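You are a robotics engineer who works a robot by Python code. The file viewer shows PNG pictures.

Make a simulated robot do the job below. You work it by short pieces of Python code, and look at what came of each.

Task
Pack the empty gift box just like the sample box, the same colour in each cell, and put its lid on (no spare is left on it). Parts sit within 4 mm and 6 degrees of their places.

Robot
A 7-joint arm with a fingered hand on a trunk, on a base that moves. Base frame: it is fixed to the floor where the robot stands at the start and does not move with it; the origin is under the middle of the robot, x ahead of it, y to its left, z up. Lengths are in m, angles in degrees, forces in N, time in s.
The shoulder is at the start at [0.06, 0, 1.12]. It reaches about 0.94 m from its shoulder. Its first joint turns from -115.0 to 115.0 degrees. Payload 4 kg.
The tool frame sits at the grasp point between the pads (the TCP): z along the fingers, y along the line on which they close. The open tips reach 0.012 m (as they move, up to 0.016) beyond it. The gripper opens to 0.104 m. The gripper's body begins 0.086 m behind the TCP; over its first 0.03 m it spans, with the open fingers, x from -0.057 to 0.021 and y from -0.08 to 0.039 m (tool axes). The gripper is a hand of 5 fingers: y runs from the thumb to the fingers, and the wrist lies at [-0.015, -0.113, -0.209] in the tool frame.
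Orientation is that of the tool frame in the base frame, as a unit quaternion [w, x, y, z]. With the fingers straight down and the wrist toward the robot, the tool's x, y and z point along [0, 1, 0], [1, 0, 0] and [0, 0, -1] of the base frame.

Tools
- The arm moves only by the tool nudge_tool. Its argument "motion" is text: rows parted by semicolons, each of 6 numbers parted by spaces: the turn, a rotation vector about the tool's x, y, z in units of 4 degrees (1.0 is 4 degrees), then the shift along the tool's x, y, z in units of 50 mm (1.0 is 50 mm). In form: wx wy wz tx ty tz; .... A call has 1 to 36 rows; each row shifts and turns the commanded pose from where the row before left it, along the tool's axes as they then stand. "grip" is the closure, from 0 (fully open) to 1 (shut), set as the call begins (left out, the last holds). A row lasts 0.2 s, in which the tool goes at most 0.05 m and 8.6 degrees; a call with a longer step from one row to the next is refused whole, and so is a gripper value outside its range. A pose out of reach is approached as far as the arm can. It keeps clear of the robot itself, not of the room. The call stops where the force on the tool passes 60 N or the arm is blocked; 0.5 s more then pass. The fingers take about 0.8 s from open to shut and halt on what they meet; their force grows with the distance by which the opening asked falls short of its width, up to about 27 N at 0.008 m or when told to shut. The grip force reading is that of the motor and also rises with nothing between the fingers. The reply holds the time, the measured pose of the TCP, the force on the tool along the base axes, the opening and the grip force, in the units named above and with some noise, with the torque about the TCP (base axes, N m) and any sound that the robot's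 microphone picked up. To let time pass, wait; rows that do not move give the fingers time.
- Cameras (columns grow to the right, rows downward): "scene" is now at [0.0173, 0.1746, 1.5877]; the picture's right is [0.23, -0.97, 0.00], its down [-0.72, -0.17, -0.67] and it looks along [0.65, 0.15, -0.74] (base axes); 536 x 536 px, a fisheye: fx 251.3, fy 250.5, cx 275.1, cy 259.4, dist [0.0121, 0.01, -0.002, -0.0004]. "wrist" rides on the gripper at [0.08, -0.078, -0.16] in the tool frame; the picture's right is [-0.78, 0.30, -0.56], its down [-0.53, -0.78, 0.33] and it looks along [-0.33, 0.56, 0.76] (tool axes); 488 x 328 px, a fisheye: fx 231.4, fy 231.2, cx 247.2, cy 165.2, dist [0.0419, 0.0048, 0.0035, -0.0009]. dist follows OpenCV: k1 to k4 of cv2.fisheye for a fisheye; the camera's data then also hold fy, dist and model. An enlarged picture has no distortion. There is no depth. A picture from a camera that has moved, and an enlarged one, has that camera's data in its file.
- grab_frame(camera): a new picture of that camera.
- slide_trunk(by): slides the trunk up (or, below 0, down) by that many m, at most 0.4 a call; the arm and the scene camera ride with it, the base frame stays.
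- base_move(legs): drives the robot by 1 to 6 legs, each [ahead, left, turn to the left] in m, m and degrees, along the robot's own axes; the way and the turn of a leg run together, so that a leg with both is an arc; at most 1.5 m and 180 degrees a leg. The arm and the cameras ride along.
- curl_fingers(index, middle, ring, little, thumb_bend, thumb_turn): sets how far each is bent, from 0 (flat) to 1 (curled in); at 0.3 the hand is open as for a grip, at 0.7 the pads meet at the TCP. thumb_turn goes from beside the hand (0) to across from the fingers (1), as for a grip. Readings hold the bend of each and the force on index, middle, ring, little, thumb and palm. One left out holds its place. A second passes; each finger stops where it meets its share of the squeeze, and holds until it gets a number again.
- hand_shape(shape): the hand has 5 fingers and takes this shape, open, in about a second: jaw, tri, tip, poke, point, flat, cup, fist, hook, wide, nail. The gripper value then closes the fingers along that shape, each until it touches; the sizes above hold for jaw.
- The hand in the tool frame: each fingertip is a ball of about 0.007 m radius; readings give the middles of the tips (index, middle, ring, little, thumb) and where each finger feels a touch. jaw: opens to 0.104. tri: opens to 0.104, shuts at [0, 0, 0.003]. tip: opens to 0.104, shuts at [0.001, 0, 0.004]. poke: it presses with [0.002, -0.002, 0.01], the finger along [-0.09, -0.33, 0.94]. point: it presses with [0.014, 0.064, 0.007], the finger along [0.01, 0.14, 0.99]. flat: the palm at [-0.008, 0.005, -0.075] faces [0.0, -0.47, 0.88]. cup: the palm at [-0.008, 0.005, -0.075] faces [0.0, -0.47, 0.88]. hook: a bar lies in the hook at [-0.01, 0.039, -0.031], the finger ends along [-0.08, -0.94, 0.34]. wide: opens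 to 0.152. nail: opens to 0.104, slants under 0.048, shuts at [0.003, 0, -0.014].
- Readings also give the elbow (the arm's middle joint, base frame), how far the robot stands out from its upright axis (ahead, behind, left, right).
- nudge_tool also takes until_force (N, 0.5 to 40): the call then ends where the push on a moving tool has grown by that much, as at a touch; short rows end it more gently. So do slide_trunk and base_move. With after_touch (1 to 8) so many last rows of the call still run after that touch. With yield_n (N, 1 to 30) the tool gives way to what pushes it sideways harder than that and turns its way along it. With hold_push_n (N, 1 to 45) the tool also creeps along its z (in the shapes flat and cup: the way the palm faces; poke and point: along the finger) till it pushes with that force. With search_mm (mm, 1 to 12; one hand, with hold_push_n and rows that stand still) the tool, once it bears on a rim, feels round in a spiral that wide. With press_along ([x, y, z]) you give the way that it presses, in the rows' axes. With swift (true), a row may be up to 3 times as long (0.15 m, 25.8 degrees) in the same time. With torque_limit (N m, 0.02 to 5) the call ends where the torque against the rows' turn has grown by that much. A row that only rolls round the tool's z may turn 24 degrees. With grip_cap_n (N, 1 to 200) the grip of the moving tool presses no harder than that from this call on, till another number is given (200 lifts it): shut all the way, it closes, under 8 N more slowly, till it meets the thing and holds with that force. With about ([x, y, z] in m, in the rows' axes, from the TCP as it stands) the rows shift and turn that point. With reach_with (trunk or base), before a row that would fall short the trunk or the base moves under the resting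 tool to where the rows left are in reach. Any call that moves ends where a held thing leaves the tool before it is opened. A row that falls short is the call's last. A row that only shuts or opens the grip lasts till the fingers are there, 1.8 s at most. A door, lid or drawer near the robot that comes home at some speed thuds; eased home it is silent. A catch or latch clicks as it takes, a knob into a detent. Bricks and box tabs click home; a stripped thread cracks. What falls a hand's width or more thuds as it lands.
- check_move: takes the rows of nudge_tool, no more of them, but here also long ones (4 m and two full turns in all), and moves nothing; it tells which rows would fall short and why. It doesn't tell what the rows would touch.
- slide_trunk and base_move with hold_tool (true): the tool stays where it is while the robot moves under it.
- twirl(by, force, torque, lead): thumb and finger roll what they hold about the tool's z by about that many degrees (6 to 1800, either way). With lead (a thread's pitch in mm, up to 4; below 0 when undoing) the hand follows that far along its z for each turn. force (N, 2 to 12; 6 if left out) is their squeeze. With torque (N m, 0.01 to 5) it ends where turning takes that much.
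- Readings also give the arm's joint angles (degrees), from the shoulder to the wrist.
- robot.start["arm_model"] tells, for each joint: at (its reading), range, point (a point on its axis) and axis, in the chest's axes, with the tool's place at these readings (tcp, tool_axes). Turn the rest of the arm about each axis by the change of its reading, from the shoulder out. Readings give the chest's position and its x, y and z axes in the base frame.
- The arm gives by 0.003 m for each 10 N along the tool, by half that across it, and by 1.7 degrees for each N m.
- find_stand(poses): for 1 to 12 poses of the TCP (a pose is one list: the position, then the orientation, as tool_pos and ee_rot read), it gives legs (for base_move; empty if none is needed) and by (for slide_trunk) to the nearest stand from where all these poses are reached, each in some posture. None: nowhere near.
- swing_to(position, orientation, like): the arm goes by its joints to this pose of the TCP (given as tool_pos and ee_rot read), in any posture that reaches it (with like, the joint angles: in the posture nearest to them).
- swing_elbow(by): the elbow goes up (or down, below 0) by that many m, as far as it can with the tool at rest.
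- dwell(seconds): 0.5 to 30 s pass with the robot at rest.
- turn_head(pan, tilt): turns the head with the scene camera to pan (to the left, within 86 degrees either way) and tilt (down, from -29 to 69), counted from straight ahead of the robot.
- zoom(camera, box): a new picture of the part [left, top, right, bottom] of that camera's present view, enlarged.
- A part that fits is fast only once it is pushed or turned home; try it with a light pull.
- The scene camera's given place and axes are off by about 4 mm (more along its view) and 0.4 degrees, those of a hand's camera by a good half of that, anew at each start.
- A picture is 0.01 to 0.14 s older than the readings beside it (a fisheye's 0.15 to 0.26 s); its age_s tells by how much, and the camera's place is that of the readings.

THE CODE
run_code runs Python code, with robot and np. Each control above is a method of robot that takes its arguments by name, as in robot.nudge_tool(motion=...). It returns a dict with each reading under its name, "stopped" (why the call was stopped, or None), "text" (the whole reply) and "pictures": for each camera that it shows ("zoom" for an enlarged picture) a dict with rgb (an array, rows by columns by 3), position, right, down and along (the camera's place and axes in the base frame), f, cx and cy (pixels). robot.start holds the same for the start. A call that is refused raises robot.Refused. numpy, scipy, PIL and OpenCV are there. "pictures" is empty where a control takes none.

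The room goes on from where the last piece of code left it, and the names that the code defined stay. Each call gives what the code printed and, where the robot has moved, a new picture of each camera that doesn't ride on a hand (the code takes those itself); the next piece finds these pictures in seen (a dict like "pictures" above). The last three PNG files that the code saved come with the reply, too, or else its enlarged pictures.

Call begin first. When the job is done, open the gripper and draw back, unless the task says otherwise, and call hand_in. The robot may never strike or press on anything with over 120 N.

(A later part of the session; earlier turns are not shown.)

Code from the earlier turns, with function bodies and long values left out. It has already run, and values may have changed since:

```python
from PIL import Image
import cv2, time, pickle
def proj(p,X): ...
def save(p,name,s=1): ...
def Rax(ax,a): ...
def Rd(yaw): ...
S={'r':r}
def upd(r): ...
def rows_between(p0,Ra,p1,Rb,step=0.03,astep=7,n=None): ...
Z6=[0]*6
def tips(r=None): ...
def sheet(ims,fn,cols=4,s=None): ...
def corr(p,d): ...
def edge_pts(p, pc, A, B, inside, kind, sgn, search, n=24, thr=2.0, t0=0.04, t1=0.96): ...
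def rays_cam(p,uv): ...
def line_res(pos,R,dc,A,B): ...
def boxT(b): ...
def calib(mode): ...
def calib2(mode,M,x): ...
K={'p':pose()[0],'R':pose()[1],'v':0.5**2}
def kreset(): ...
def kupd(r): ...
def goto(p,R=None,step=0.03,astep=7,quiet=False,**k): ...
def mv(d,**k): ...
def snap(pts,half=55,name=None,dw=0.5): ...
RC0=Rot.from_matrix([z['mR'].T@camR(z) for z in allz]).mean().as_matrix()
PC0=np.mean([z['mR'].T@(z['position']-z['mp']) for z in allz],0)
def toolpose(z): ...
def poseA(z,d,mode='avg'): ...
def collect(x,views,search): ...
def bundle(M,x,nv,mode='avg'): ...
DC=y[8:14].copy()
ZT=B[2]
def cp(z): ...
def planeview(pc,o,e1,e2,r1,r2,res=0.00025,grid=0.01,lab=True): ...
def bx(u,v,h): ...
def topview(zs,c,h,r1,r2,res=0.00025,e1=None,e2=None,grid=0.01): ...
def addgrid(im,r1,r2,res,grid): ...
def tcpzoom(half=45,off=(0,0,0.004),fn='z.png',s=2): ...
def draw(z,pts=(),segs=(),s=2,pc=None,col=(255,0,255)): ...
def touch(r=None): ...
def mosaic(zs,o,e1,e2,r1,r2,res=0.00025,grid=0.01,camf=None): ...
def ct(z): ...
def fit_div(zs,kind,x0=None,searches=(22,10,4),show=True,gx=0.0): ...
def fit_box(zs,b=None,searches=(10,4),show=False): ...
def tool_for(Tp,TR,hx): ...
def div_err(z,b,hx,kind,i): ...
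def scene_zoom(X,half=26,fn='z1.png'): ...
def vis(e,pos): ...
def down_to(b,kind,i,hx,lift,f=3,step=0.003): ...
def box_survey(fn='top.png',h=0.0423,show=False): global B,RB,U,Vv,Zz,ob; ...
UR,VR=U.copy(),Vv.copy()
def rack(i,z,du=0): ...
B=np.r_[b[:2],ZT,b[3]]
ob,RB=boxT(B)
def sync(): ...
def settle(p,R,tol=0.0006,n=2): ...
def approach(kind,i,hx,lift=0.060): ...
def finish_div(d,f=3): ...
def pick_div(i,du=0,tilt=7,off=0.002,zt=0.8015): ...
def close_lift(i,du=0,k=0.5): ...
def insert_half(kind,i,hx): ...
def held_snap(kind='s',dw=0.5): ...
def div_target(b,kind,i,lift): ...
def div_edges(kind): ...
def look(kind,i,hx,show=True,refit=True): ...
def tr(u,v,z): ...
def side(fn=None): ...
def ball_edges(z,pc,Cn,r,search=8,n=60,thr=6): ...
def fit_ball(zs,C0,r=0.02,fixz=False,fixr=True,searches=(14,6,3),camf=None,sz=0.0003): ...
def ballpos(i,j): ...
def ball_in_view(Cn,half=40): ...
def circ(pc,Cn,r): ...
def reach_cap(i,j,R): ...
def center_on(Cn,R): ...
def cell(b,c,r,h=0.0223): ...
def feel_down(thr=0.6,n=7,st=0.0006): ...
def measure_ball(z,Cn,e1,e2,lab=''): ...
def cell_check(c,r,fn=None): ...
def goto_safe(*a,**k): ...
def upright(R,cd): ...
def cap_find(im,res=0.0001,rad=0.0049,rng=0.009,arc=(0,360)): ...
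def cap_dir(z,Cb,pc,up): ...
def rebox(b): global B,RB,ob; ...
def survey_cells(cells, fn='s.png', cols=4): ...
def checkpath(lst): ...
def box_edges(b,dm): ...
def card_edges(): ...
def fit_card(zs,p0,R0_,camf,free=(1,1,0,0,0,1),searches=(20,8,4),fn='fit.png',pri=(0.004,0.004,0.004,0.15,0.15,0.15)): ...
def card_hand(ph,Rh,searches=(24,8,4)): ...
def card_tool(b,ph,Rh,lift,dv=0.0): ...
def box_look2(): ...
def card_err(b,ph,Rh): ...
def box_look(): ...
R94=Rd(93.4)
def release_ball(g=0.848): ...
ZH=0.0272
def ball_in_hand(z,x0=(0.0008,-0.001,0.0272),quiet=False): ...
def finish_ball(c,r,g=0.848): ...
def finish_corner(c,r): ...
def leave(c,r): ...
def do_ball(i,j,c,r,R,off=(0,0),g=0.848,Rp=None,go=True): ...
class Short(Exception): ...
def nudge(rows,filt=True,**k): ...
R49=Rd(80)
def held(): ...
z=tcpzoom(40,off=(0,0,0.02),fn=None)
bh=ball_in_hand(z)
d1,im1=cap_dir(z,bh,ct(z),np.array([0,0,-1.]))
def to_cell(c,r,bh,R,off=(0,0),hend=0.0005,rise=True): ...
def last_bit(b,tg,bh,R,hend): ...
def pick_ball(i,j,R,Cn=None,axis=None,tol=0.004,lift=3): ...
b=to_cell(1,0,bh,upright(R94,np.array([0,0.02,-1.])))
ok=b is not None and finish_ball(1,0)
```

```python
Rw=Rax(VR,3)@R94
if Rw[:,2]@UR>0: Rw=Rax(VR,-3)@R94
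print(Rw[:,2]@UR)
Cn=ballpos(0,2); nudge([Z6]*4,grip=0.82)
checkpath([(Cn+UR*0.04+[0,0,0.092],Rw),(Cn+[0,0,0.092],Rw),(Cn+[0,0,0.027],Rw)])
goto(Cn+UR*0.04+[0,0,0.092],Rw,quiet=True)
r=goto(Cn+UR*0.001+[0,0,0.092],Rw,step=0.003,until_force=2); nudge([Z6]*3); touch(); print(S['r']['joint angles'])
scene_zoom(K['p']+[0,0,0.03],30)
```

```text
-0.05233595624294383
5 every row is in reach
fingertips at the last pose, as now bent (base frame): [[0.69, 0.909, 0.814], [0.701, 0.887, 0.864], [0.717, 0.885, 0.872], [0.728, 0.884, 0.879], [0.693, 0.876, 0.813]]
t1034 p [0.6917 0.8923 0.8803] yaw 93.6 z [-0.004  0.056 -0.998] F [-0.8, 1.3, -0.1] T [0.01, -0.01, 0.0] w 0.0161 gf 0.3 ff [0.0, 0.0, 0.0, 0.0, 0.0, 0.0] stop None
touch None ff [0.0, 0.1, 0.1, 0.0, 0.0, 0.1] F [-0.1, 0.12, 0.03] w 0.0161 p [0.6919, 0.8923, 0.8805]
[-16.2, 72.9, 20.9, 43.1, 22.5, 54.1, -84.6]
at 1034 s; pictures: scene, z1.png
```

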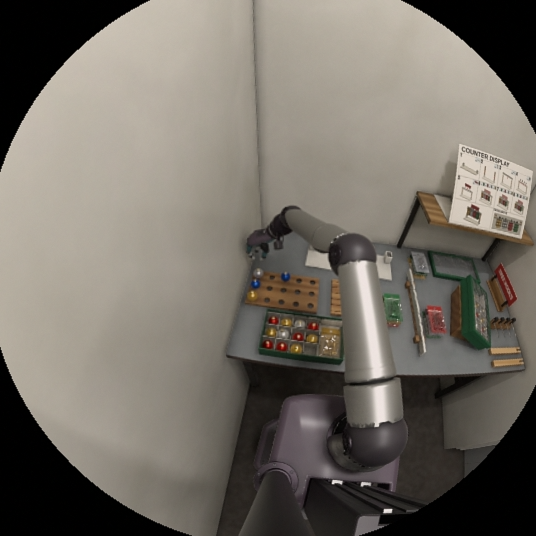

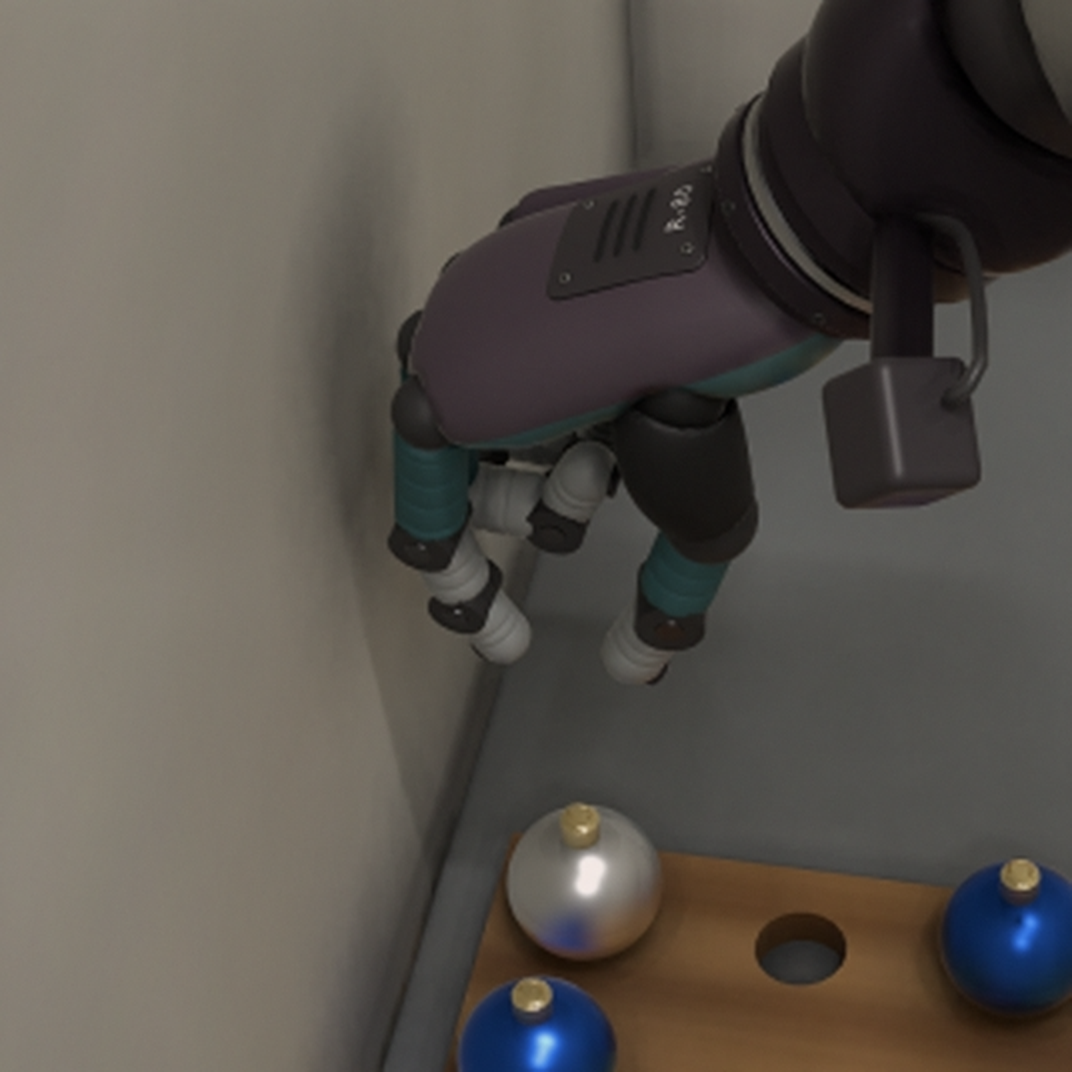

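```python
S['ims']=[]
print(do_ball(0,2,3,0,Rw),S['r']['joint angles'])
if S['ims']: sheet(S['ims']+S['capims'],'s.png',cols=3)
```

```text
pick err [ 0.1 -0.  -0.3] tries 4 54
touch [[0.0025, 0.0038, 0.0036], None, None, None, [0.0013, -0.0088, 0.0057]] ff [2.6, 0.0, 0.0, 0.2, 4.2, 0.0] F [0.07, -0.83, 0.99] w 0.0078 p [0.6893, 0.8935, 0.8159]
touch [[0.0018, 0.0036, 0.0037], None, None, None, [0.0013, -0.0074, 0.0042]] ff [2.6, 0.0, 0.1, 0.0, 2.9, 0.0] F [-0.15, 0.07, -0.4] w 0.0078 p [0.6895, 0.8936, 0.8225]
ball in hand [ 1.5 -1.4 27.2] size z 27.9 50 0.09
cap before [5.4 5.8 0.3] after [-4.5 -2.7 -0.1] touch [ 0.3 -2.6  0. ]
box d [-0.28 -0.03 -0.91] yaw 3.37 med 0.09 n 159 ['il-1', 'ol1', 'os-1']
ball in hand [ 2.3 -1.7 27.2] size z 27.7 49 0.06
box d [ 0.58 -0.45 -0.05] yaw 3.33 med 0.11 n 143 ['il-1', 'ol1', 'os-1']
box d [-0.4  -0.39 -0.9 ] yaw 3.33 med 0.07 n 147 ['il-1', 'ol1', 'os-1']
box d [-0.11  0.89 -0.14] yaw 3.25 med 0.12 n 149 ['il-1', 'ol1', 'os-1']
box d [-0.22  1.19 -0.54] yaw 3.21 med 0.08 n 148 ['il-1', 'ol1', 'os-1']
touch [[0.002, 0.0035, 0.0037], None, None, None, [0.0013, -0.0072, 0.0036]] ff [2.5, 0.0, 0.1, 0.0, 2.6, 0.0] F [0.44, 0.06, -0.33] w 0.0072 p [0.4049, 0.6379, 0.8119]
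final err [-0.6  0.2  0.7]
steps 3 touch [[0.0017, 0.0038, 0.0049], None, None, None, [0.0005, -0.0085, 0.0051]] ff [3.0, 0.0, 0.1, 0.0, 4.4, 0.0] F [-0.09, -0.17, 1.44] w 0.0072 p [0.4043, 0.6388, 0.8103]
touch [None, None, None, None, [0.0008, -0.013, 0.0081]] ff [0.0, 0.0, 0.0, 0.1, 0.9, 0.0] F [0.14, -0.45, 2.0] w 0.0167 p [0.4047, 0.6383, 0.8097]
gap 0.0284 change 44.2
box d [-0.33 -0.88  0.21] yaw 3.34 med 0.07 n 167 ['ol-1', 'ol1', 'os-1']
c3 r0 offset [-1.8  0.4] tilt [ 1.1 -1.6] |1.9| 61 0.56
True [15.1, 42.6, 32.5, 113.0, 39.6, 21.8, -108.6]
at 1079 s; pictures: scene, s.png
```

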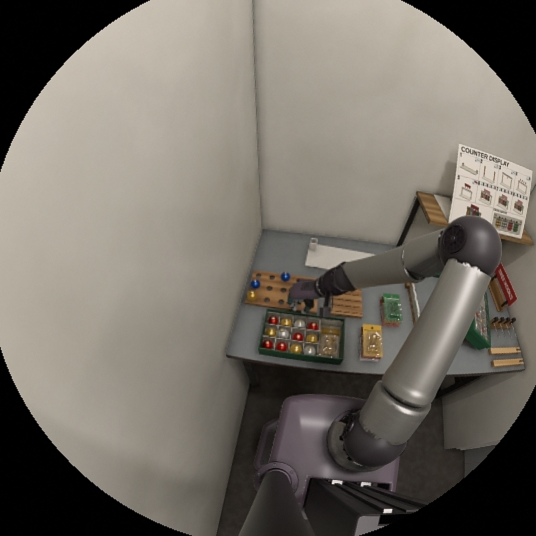

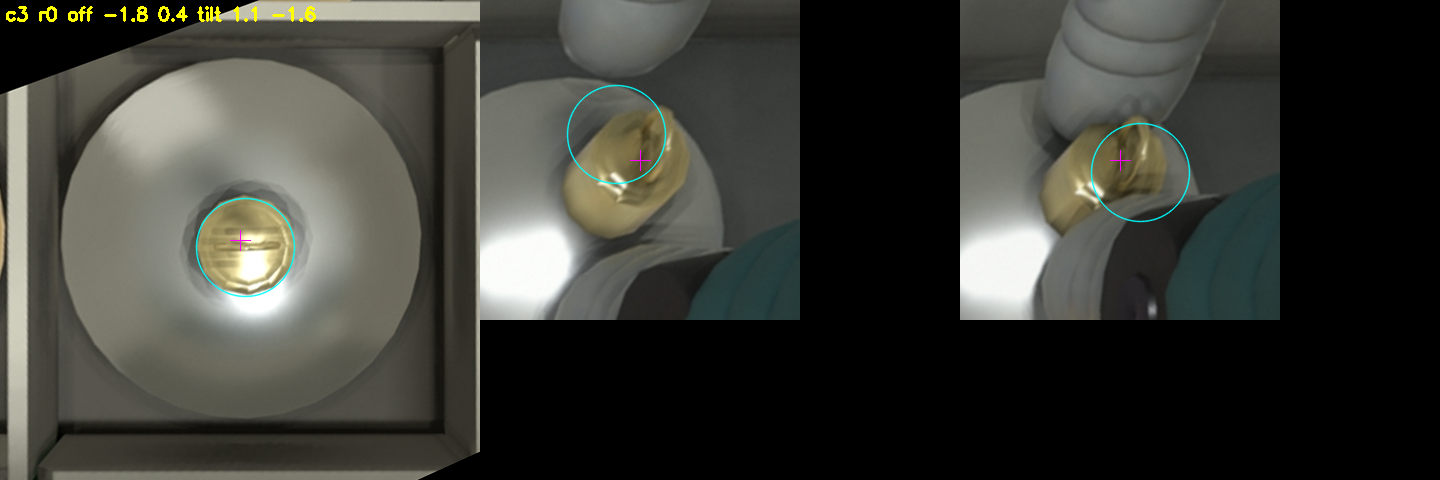

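```python
upd(robot.hand_shape(shape='poke')); tips(); print(S['r']['text'][:200])
z=tcpzoom(70,off=(0,0,0),fn='z0.png')
ST=survey_cells([(c,r) for c in range(4) for r in range(3)]); print(S['r']['joint angles'])
```

```text
poke w 0.0001 bend [0.68, 0.9, 0.92, 0.92, 1.0, 0.96] 
 [[ 0.0021  0.006   0.0052]
 [-0.0089 -0.0031 -0.0422]
 [-0.0254 -0.0085 -0.0503]
 [-0.0393 -0.0082 -0.0555]
 [ 0.0102 -0.0008 -0.0394]]
time: 1080.4
tool_pos: [0.5001, 0.6973, 0.8846]
ee_rot: [-0.002, 0.084, 0.996, 0.0]
wrist_force: [0.0, -0.6, -0.4]
torque: [-0.01, 0.01, 0.02]
gripper_width: 0.0001
gripper_force: 0.1
shape: poke
bend
box d [-1.34 -1.25 -0.  ] yaw 3.36 med 0.16 n 197 ['ol-1', 'ol1', 'os-1']
c0 r0 offset [-0.9  0.8] tilt [0.7 0.7] |0.9| 53 0.21
c0 r1 offset [2.7 0.7] tilt [3.8 7. ] |7.9| 60 0.35
c0 r2 offset [ 2.  -0.4] tilt [0.7 2.5] |2.6| 54 0.38
c1 r0 offset [-0.6  0.7] tilt [ 2.9 -0.7] |3.0| 58 0.33
c1 r1 offset [-0.8  1.6] tilt [-17.5  10.6] |20.5| 12 0.28
c1 r2 offset [ 1.  -0.5] tilt [-1.6 -0.7] |1.7| 57 0.33
box d [1.17 0.37 0.36] yaw 3.37 med 0.14 n 270 ['ol-1', 'ol1', 'os-1', 'os1']
c2 r0 offset [0.  0.8] tilt [ 2.  -1.1] |2.3| 64 0.37
c2 r1 offset [ 1.3 -2.9] tilt [ -0.2 -10.1] |10.1| 63 0.35
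c2 r2 offset [0.9 0.3] tilt [-0.7 -2.5] |2.6| 64 0.56
c3 r0 offset [-1.7  0.4] tilt [ 1.1 -0.2] |1.1| 64 0.42
c3 r1 offset [ 2.2 -3.2] tilt [ 2.9 -6.5] |7.1| 64 0.32
c3 r2 offset [ 1.5 -2.5] tilt [-0.2  0.2] |0.3| 54 0.3
[7.8, 41.7, 27.6, 106.0, 39.0, 26.2, -102.5]
at 1085 s; pictures: scene, z0.png, s.png
```

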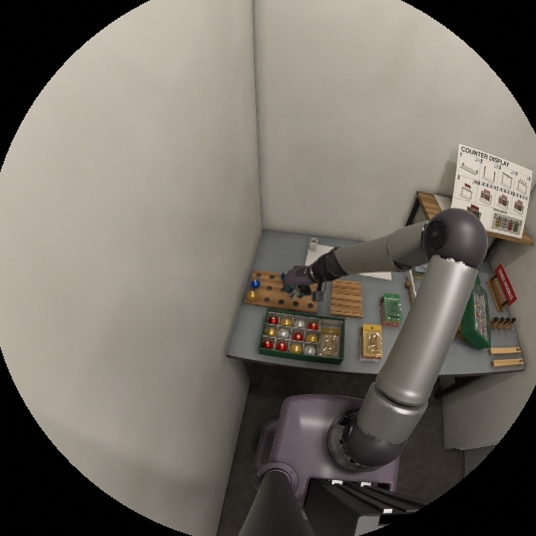

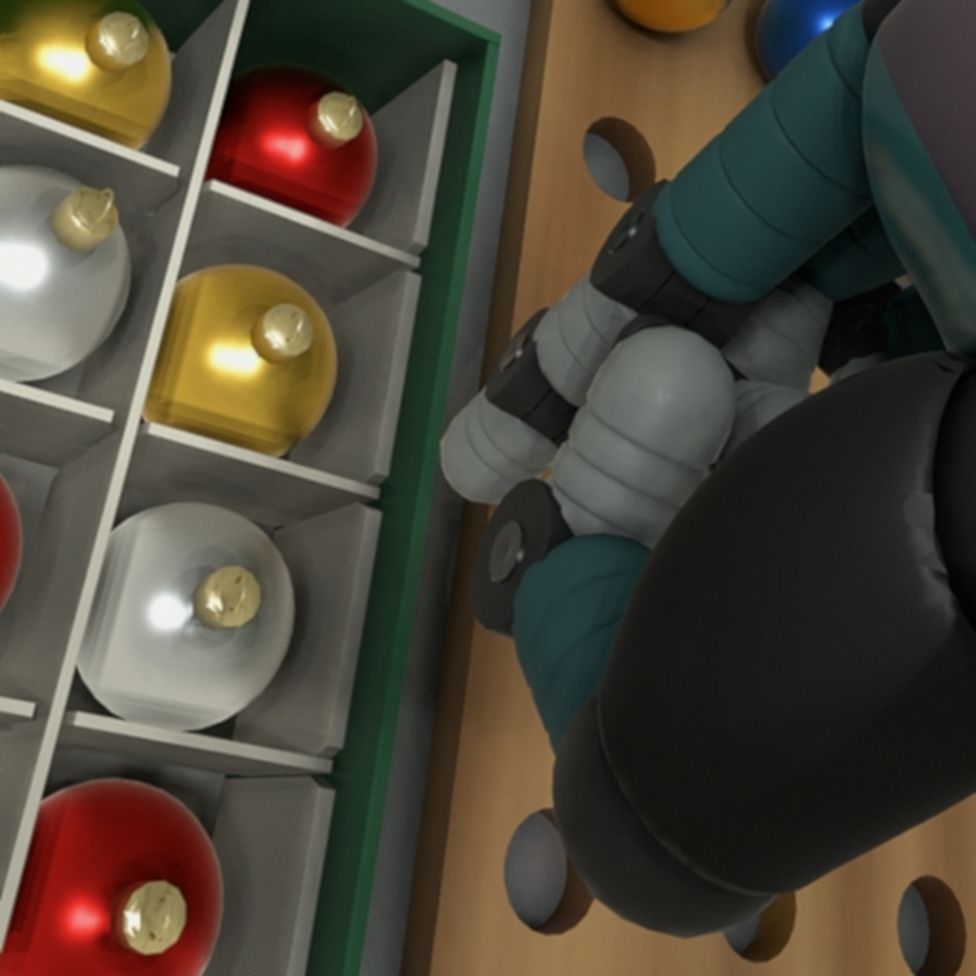

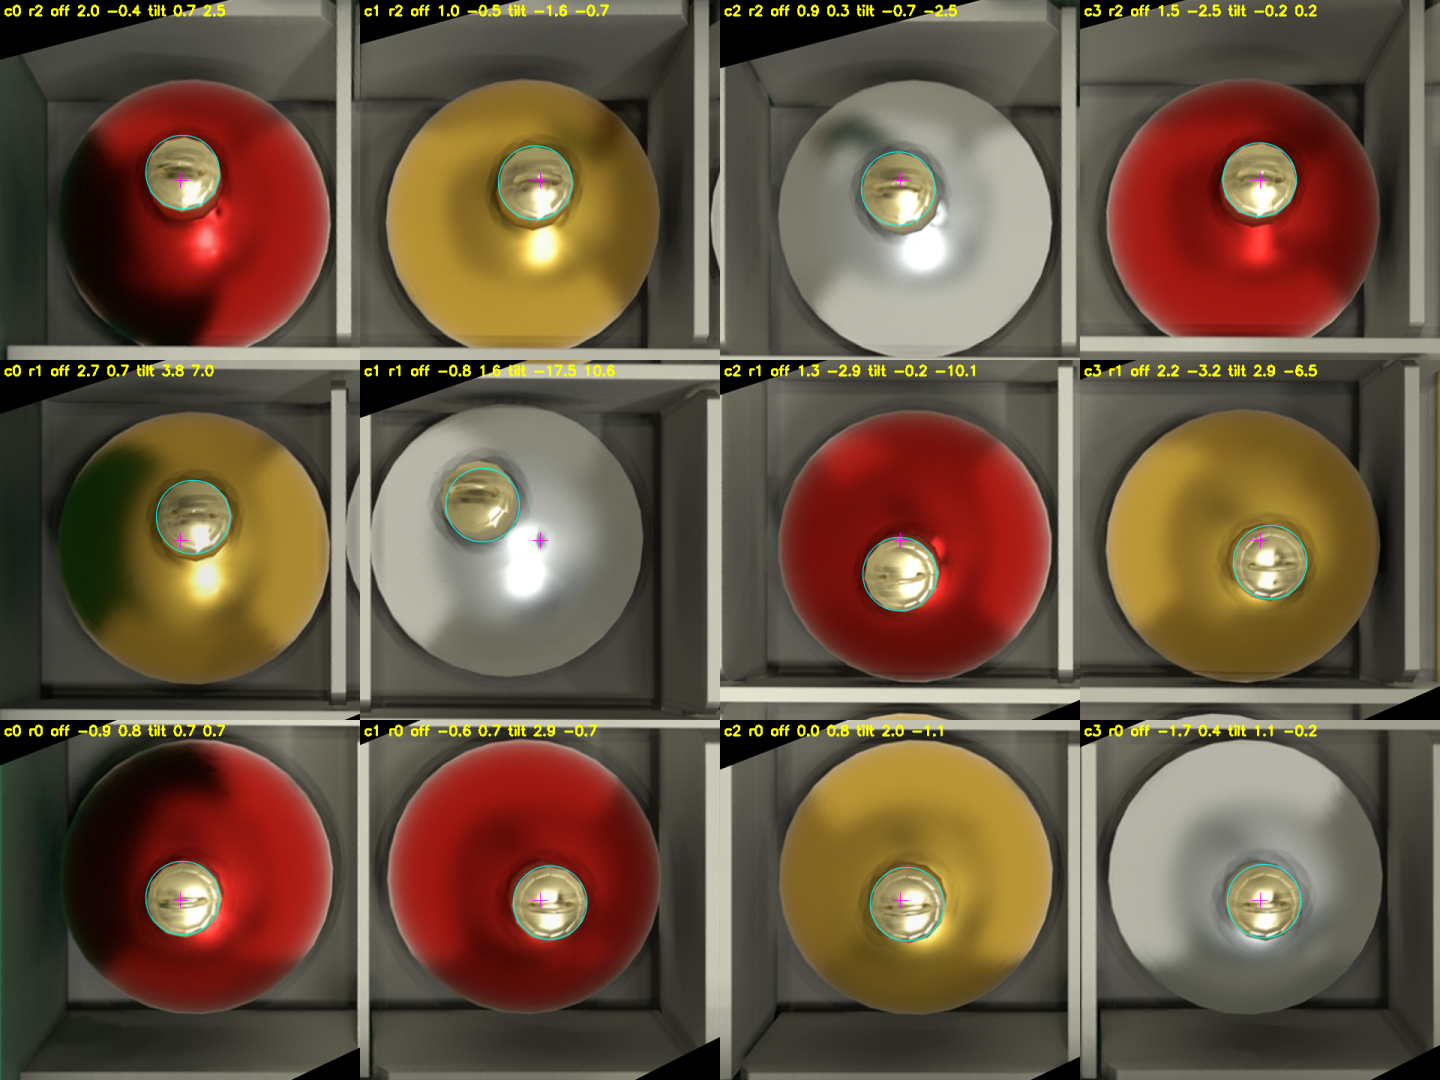

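```python
PT=np.array([0.0021,0.006,0.0052]); R80=Rd(80)
def roll_back(c,r,off,tilt,zt=0.8105,short=0.0005,R=None,goal=(0,0)):
    R=R80 if R is None else R
    off=np.array(off)/1000; t=np.radians(tilt); dt=t-np.radians(goal); d=dt/np.linalg.norm(dt)
    cap=off+0.0256*np.sin(t); capf=off-0.02*dt+0.0256*np.radians(goal)
    st=cap+d*0.0128; en=capf+d*(0.0117+short)
    def W(b,q,z): o_,Rb=boxT(b); X=cell(b,c,r)+Rb@np.r_[q,0]; X[2]=z+(o_[2]-ZT)*0.5; return X-R@PT
    goto(W(B,st,0.87),R,quiet=True); goto(W(B,st,0.824),R,step=0.01,quiet=True)
    b=box_look(); goto(W(b,st,0.818),R,step=0.002,quiet=True)
    b=box_look(); print('pre err',((K['p']-W(b,st,0.818))*1000).round(1))
    goto(W(b,st,zt),R,step=0.001,quiet=True); nudge([Z6]*3); touch()
    b=box_look(); print('start err',((K['p']-W(b,st,zt))*1000).round(1)); z0=tcpzoom(45,off=(0,0,0.012),fn=None)
    goto(W(b,en,zt),R,step=0.0004,quiet=True); nudge([Z6]*3); touch()
    b=box_look(); print('end err',((K['p']-W(b,en,zt))*1000).round(1)); z1=tcpzoom(45,off=(0,0,0.012),fn=None)
    up=RB@np.r_[d*0.4,1.0]; mv(up*0.003,step=0.0006,quiet=True); mv([0,0,0.012],step=0.003,quiet=True); mv([0,0,0.05],quiet=True)
    R_=K['R']; cam=PC0+RC0@DC[:3]; X=cell(B,c,r)-R_@cam; X[2]=0.885; goto(X,R_,quiet=True)
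    b=box_look(); Cn=cell(b,c,r); o=snap([Cn],24,dw=0); im,o2,t2=measure_ball(o[0],Cn,RB[:,0],RB[:,1],'c%d r%d'%(c,r)); ST[c,r]=(o2,t2)
    return [z0,z1,im]
ims=roll_back(2,1,(1.3,-2.9),(0,-10.1)); sheet(ims,'s.png',cols=3)
```

```text
box d [ 0.98  0.46 -0.72] yaw 3.36 med 0.09 n 120 ['il-1', 'ol1', 'os-1']
box d [-0.25  0.17 -0.55] yaw 3.35 med 0.14 n 119 ['il-1', 'ol1', 'os-1']
pre err [-0.7  0.4 -0.2]
touch None ff [0.1, 0.0, 0.1, 0.0, 0.0, 0.0] F [-0.16, -0.12, 0.09] w 0.0001 p [0.4298, 0.6765, 0.8153]
box d [-0.11  0.66 -1.06] yaw 3.29 med 0.12 n 118 ['il-1', 'ol1', 'os-1']
start err [ 0.8  0.  -0.4]
touch None ff [0.1, 0.0, 0.0, 0.0, 0.0, 0.1] F [0.02, 0.22, -0.23] w 0.0001 p [0.4389, 0.6778, 0.8151]
box d [ 0.56  1.16 -0.23] yaw 3.43 med 0.09 n 124 ['il-1', 'ol1', 'os-1']
end err [ 0.2 -0.6  0.1]
box d [-1.1   0.02 -0.33] yaw 3.3 med 0.13 n 222 ['ol-1', 'ol1', 'os-1', 'os1']
c2 r1 offset [-0.3 -1.4] tilt [-4.7 -6.1] |7.7| 62 0.35
at 1106 s; pictures: scene, s.png
```

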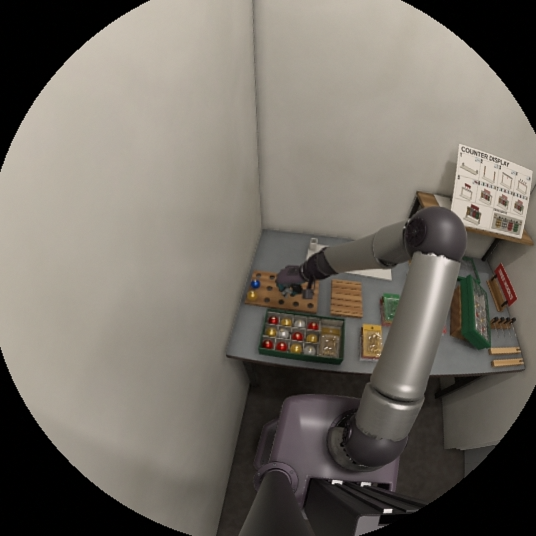

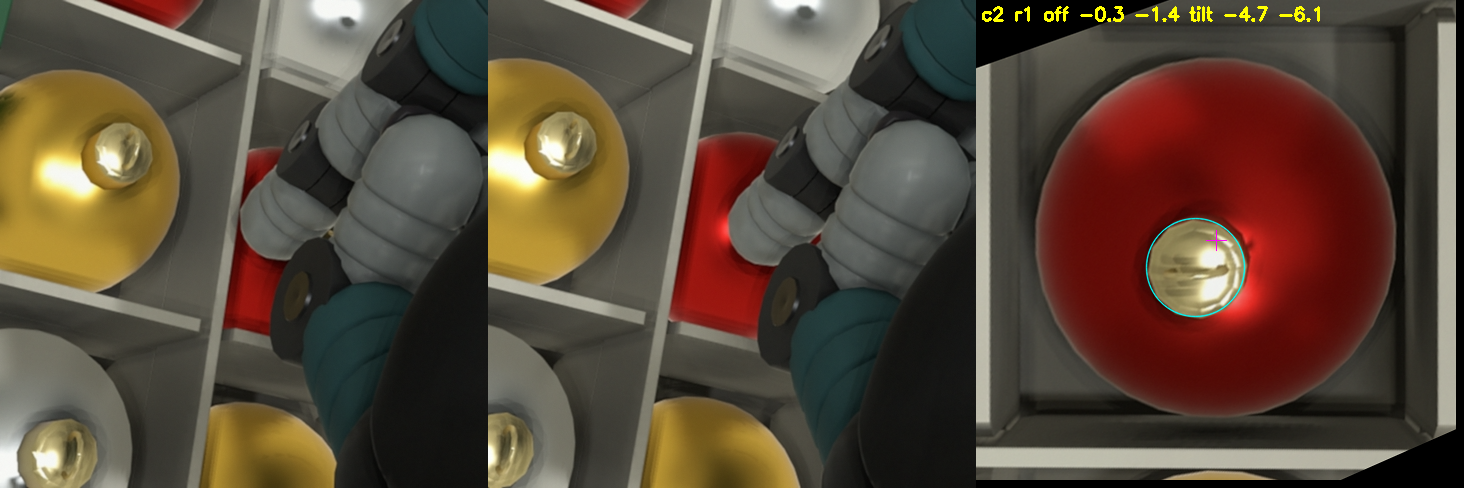

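```python
import inspect
z=tcpzoom(45,off=(0,0,0.0),fn=None)
c_=ct(z); im=np.ascontiguousarray(z['rgb']).copy()
def circ(im,c_,P,r,col):
    P=np.array(P); d=P-c_['position']; dn=d/np.linalg.norm(d); e1=np.cross(dn,[0,0,1.]); e1/=np.linalg.norm(e1); e2=np.cross(dn,e1)
    pts=np.array([proj(c_,P+r*(np.cos(a)*e1+np.sin(a)*e2)) for a in np.linspace(0,2*np.pi,60)])
    cv2.polylines(im,[(pts*16).astype(np.int32)],True,col,1,cv2.LINE_AA,4)
circ(im,c_,[0.0021,0.0019,0.0029],0.007,(255,0,255)); circ(im,c_,PT,0.007,(0,255,255))
print(im.shape); Image.fromarray(im).resize((im.shape[1]*2,im.shape[0]*2),Image.LANCZOS).save('a.png')
print(ST)
```

```text
(488, 488, 3)
{(0, 0): (array([-0.8524,  0.7647]), array([0.6715, 0.6715])), (0, 1): (array([2.7082, 0.6541]), array([3.8076, 6.9552])), (0, 2): (array([ 1.9609, -0.4027]), array([0.6715, 2.4627])), (1, 0): (array([-0.6319,  0.7299]), array([ 2.9108, -0.6715])), (1, 1): (array([-0.8329,  1.5964]), array([-17.5045,  10.5792])), (1, 2): (array([ 0.9637, -0.4654]), array([-1.5669, -0.6715])), (2, 0): (array([0.024 , 0.7555]), array([ 2.0147, -1.1191])), (2, 1): (array([-0.3456, -1.4309]), array([-4.7053, -6.0542])), (2, 2): (array([0.8984, 0.3246]), array([-0.6715, -2.4627])), (3, 0): (array([-1.6616,  0.3547]), array([ 1.1191, -0.2238])), (3, 1): (array([ 2.1763, -3.155 ]), array([ 2.9108, -6.5045])), (3, 2): (array([ 1.546 , -2.5217]), array([-0.2238,  0.2238]))}
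at 1107 s; pictures: scene, a.png
```

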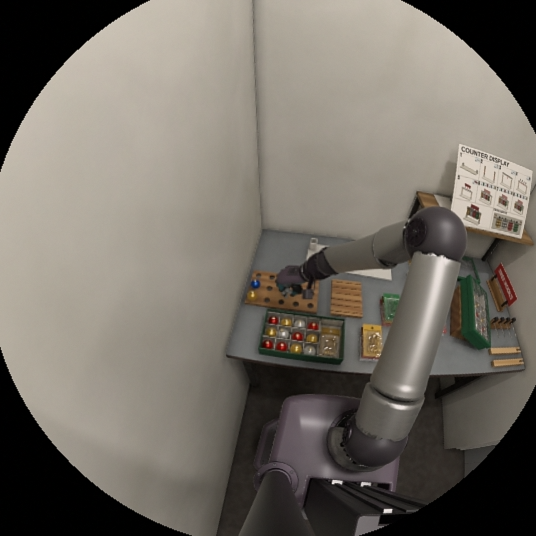

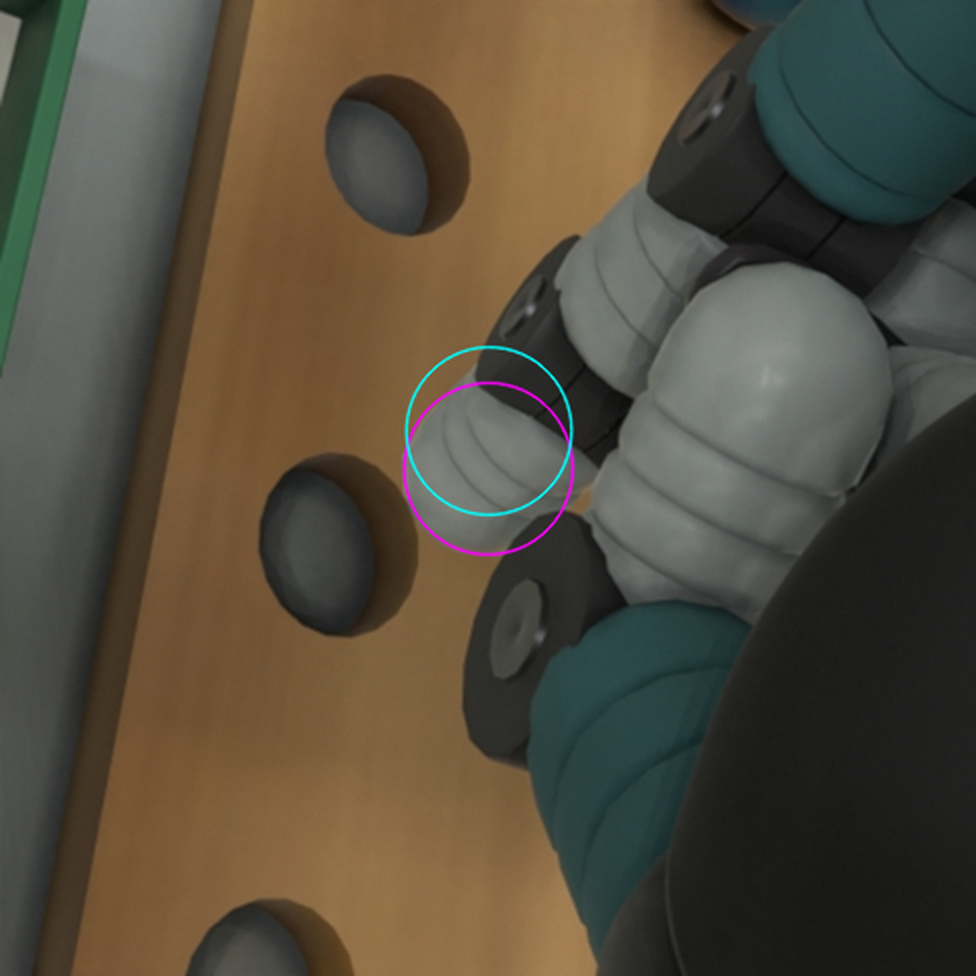

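```python
PT=np.array([0.0021,0.0019,0.0029])
o=roll_back(2,1,*ST[2,1],zt=0.8098,short=0.0003)
sheet([o[0]['rgb'],o[1]['rgb'],o[2]],'a.png',cols=3,s=1); print(S['r']['fingertips'][0])
```

```text
box d [ 0.57  0.1  -0.58] yaw 3.35 med 0.09 n 120 ['il-1', 'ol1', 'os-1']
box d [-0.43 -0.02  0.61] yaw 3.38 med 0.07 n 117 ['il-1', 'ol1', 'os-1']
pre err [-0.2  0.2  0.7]
touch None ff [0.0, 0.0, 0.1, 0.0, 0.0, 0.0] F [-0.19, 0.08, 0.0] w 0.0001 p [0.4345, 0.6941, 0.8126]
box d [-0.24  1.36 -0.59] yaw 3.31 med 0.07 n 110 ['il-1', 'ol1', 'os-1']
start err [ 0.3 -0.1  0.1]
touch None ff [0.0, 0.0, 0.0, 0.0, 0.0, 0.0] F [-0.06, 0.09, 0.0] w 0.0001 p [0.4392, 0.6883, 0.8124]
box d [ 0.11  1.1  -0.69] yaw 3.38 med 0.09 n 115 ['il-1', 'ol1', 'os-1']
end err [-1.4 -0.8 -0.5]
box d [-0.82  0.15 -0.47] yaw 3.36 med 0.12 n 226 ['ol-1', 'ol1', 'os-1', 'os1']
c2 r1 offset [1.3 0.3] tilt [ 0.2 -1.1] |1.1| 62 0.48
[0.0021, 0.0019, 0.0029]
at 1127 s; pictures: scene, a.png
```

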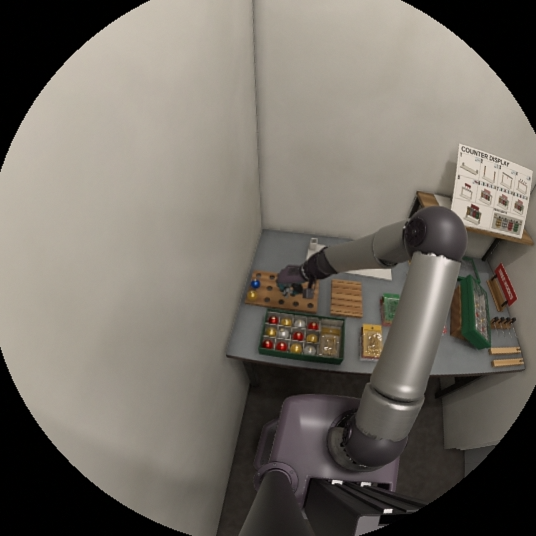

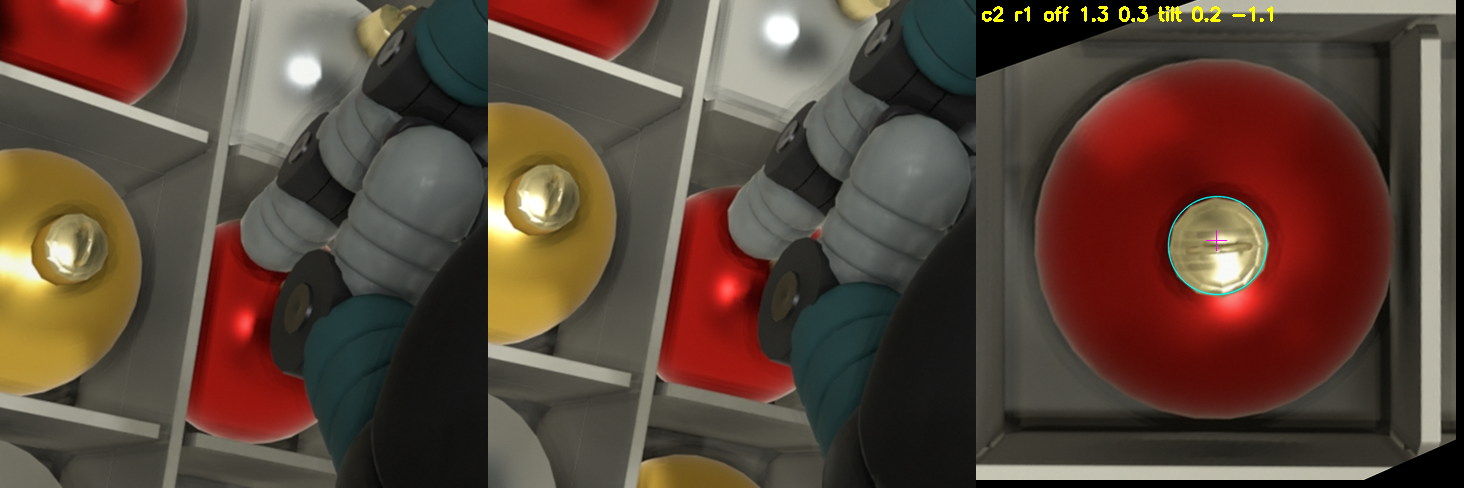

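```python
o=roll_back(3,1,*ST[3,1],zt=0.8098,short=0.0)
o2=roll_back(0,1,*ST[0,1],zt=0.8098,short=0.0002)
sheet([o[0]['rgb'],o[1]['rgb'],o[2],o2[0]['rgb'],o2[1]['rgb'],o2[2]],'a.png',cols=3,s=1); print(S['r']['joint angles'])
```

```text
box d [-0.47  0.31 -0.67] yaw 3.31 med 0.1 n 193 ['il-1', 'ol1', 'os-1', 'os1']
box d [0.5  0.13 0.16] yaw 3.34 med 0.09 n 188 ['il-1', 'ol1', 'os-1', 'os1']
pre err [ 0.3 -1.   0.3]
touch None ff [0.0, 0.1, 0.0, 0.0, 0.0, 0.1] F [-0.15, 0.02, -0.08] w 0.0001 p [0.4358, 0.6266, 0.814]
box d [ 0.69  0.85 -0.14] yaw 3.35 med 0.07 n 148 ['il-1', 'ol1', 'os-1']
start err [-0.4 -0.3  1.1]
touch None ff [0.0, 0.0, 0.0, 0.0, 0.1, 0.0] F [0.15, -0.2, 0.08] w 0.0001 p [0.4411, 0.6275, 0.8109]
box d [ 0.11  0.27 -0.3 ] yaw 3.36 med 0.06 n 144 ['il-1', 'ol1', 'os-1']
end err [-0.3 -1.7 -1. ]
box d [0.07 0.82 0.13] yaw 3.29 med 0.11 n 276 ['ol-1', 'ol1', 'os-1', 'os1']
c3 r1 offset [ 2.7 -0.1] tilt [3.8 1.6] |4.1| 64 0.32
box d [-0.44  0.43 -0.69] yaw 3.21 med 0.14 n 92 ['il-1', 'ol1', 'os-1']
box d [-0.62  0.25 -0.67] yaw 3.28 med 0.1 n 89 ['il-1', 'ol1', 'os-1']
pre err [ 0.1 -0.1  0.6]
touch None ff [0.1, 0.1, 0.0, 0.1, 0.1, 0.1] F [0.46, -0.09, -0.09] w 0.0001 p [0.4586, 0.77, 0.8137]
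box d [-0.19  0.49  0.46] yaw 3.43 med 0.07 n 86 ['il-1', 'ol1', 'os-1']
start err [-0.6  0.6  0.4]
touch None ff [0.0, 0.0, 0.0, 0.0, 0.0, 0.0] F [0.03, -0.22, -0.3] w 0.0001 p [0.4537, 0.7725, 0.8135]
box d [ 0.28 -0.08 -0.22] yaw 3.4 med 0.09 n 86 ['il-1', 'ol1', 'os-1']
end err [ 0.3 -0.   0.4]
box d [-1.16  0.54  0.12] yaw 3.29 med 0.3 n 166 ['ol-1', 'ol1', 'os-1']
c0 r1 offset [ 1.6 -1.7] tilt [1.1 0.7] |1.3| 64 0.6
[-13.1, 47.7, 20.3, 95.3, 43.0, 22.3, -93.4]
at 1169 s; pictures: scene, a.png
```

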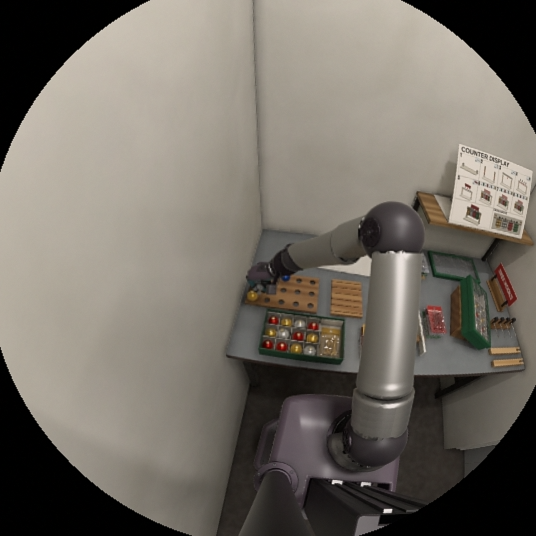

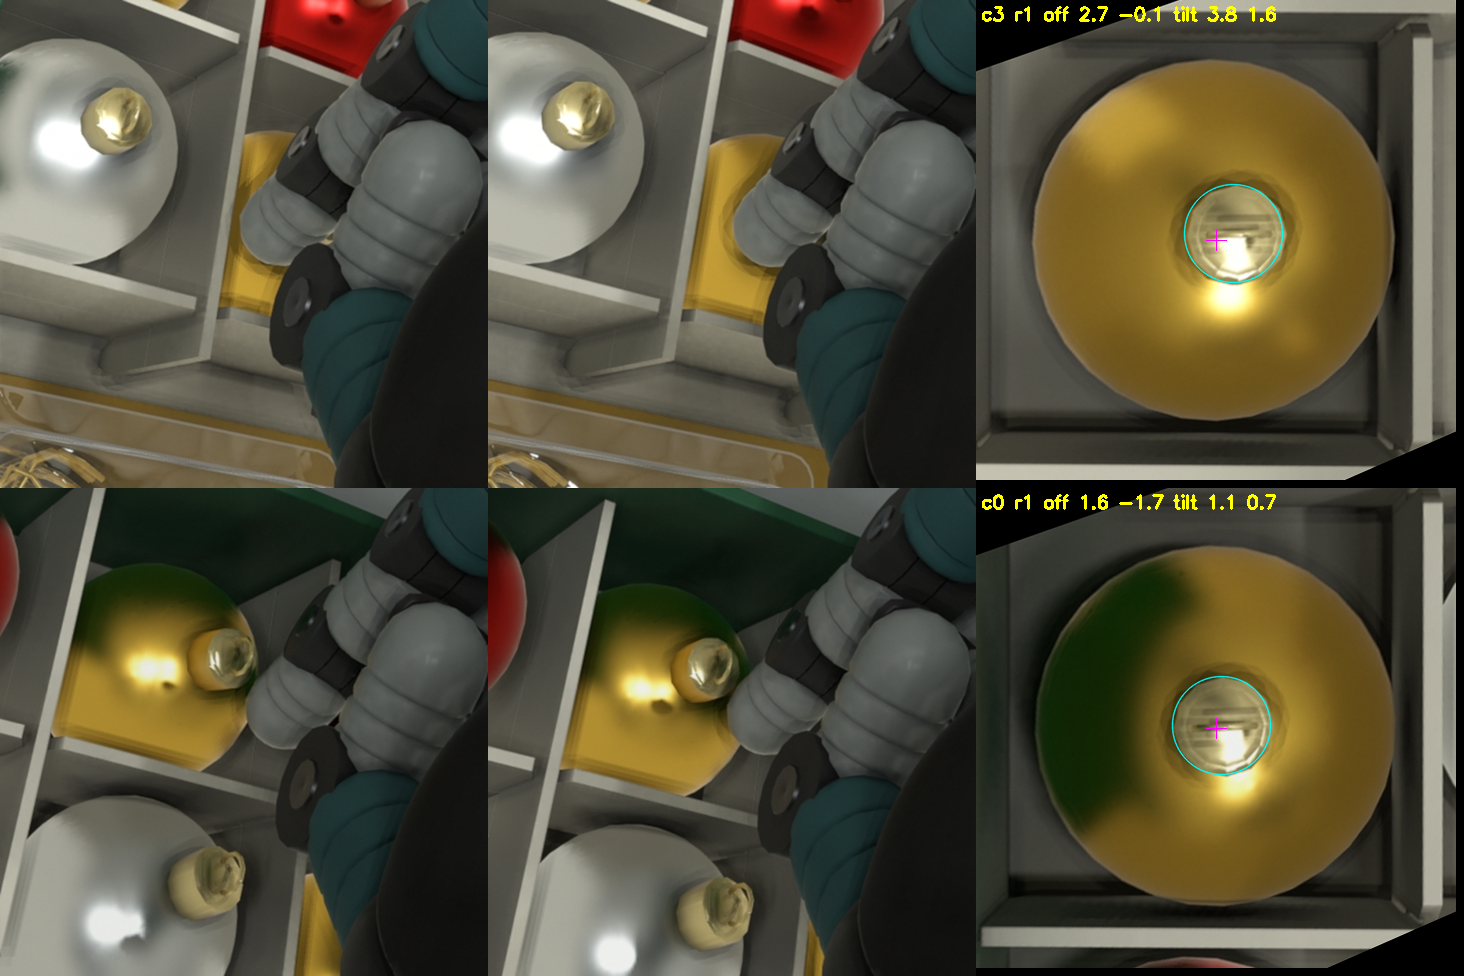

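```python
o=roll_back(3,1,*ST[3,1],zt=0.8098,short=0.0002)
o2=roll_back(1,1,np.array([-3.4,2.8]),np.array([-11.6,8.2]),zt=0.8095,short=0.0004,goal=(-3.5,2.5))
sheet([o[0]['rgb'],o[1]['rgb'],o[2],o2[0]['rgb'],o2[1]['rgb'],o2[2]],'a.png',cols=3,s=1); print(S['r']['joint angles'])
```

```text
box d [-0.68 -0.18  0.31] yaw 3.41 med 0.09 n 201 ['il-1', 'ol1', 'os-1', 'os1']
box d [0.19 0.74 0.05] yaw 3.36 med 0.09 n 195 ['il-1', 'ol1', 'os-1', 'os1']
pre err [ 0.7  0.9 -0. ]
touch None ff [0.0, 0.0, 0.0, 0.0, 0.0, 0.0] F [0.27, 0.39, -0.01] w 0.0001 p [0.4574, 0.6179, 0.8128]
box d [ 0.03 -0.11  0.18] yaw 3.37 med 0.09 n 195 ['il-1', 'ol1', 'os-1', 'os1']
start err [-1.3 -1.  -0.2]
touch None ff [0.1, 0.1, 0.0, 0.0, 0.1, 0.0] F [-0.08, -0.01, 0.16] w 0.0001 p [0.457, 0.6227, 0.8125]
box d [ 0.3   0.18 -0.09] yaw 3.47 med 0.08 n 190 ['il-1', 'ol1', 'os-1', 'os1']
end err [-0.3  0.1 -0.5]
box d [-1.4  -0.07 -0.32] yaw 3.31 med 0.09 n 273 ['ol-1', 'ol1', 'os-1', 'os1']
c3 r1 offset [ 1.2 -1.1] tilt [ 0.2 -1.1] |1.1| 64 0.6
box d [-0.39  0.9  -1.29] yaw 3.31 med 0.1 n 98 ['il-1', 'ol1', 'os-1']
box d [ 0.11  0.78 -0.51] yaw 3.32 med 0.08 n 95 ['il-1', 'ol1', 'os-1']
pre err [-1.  -1.2 -0.4]
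touch None ff [0.1, 0.0, 0.1, 0.0, 0.0, 0.0] F [0.09, -0.01, 0.33] w 0.0001 p [0.46, 0.7505, 0.813]
box d [ 0.4   0.62 -0.63] yaw 3.34 med 0.08 n 93 ['il-1', 'ol1', 'os-1']
start err [-0.  -0.4  1.3]
touch None ff [0.0, 0.0, 0.1, 0.0, 0.1, 0.0] F [-0.08, 0.38, -0.11] w 0.0001 p [0.4545, 0.7431, 0.8111]
box d [-0.09  0.76 -0.83] yaw 3.29 med 0.07 n 94 ['il-1', 'ol1', 'os-1']
end err [-0.5 -0.8 -1.6]
box d [-0.03  0.35 -0.43] yaw 3.3 med 0.13 n 196 ['ol-1', 'ol1', 'os-1']
c1 r1 offset [-0.8 -0.9] tilt [-4.7 -0.2] |4.7| 64 0.37
[-5.1, 46.0, 23.0, 99.5, 42.6, 23.3, -98.5]
at 1212 s; pictures: scene, a.png
```

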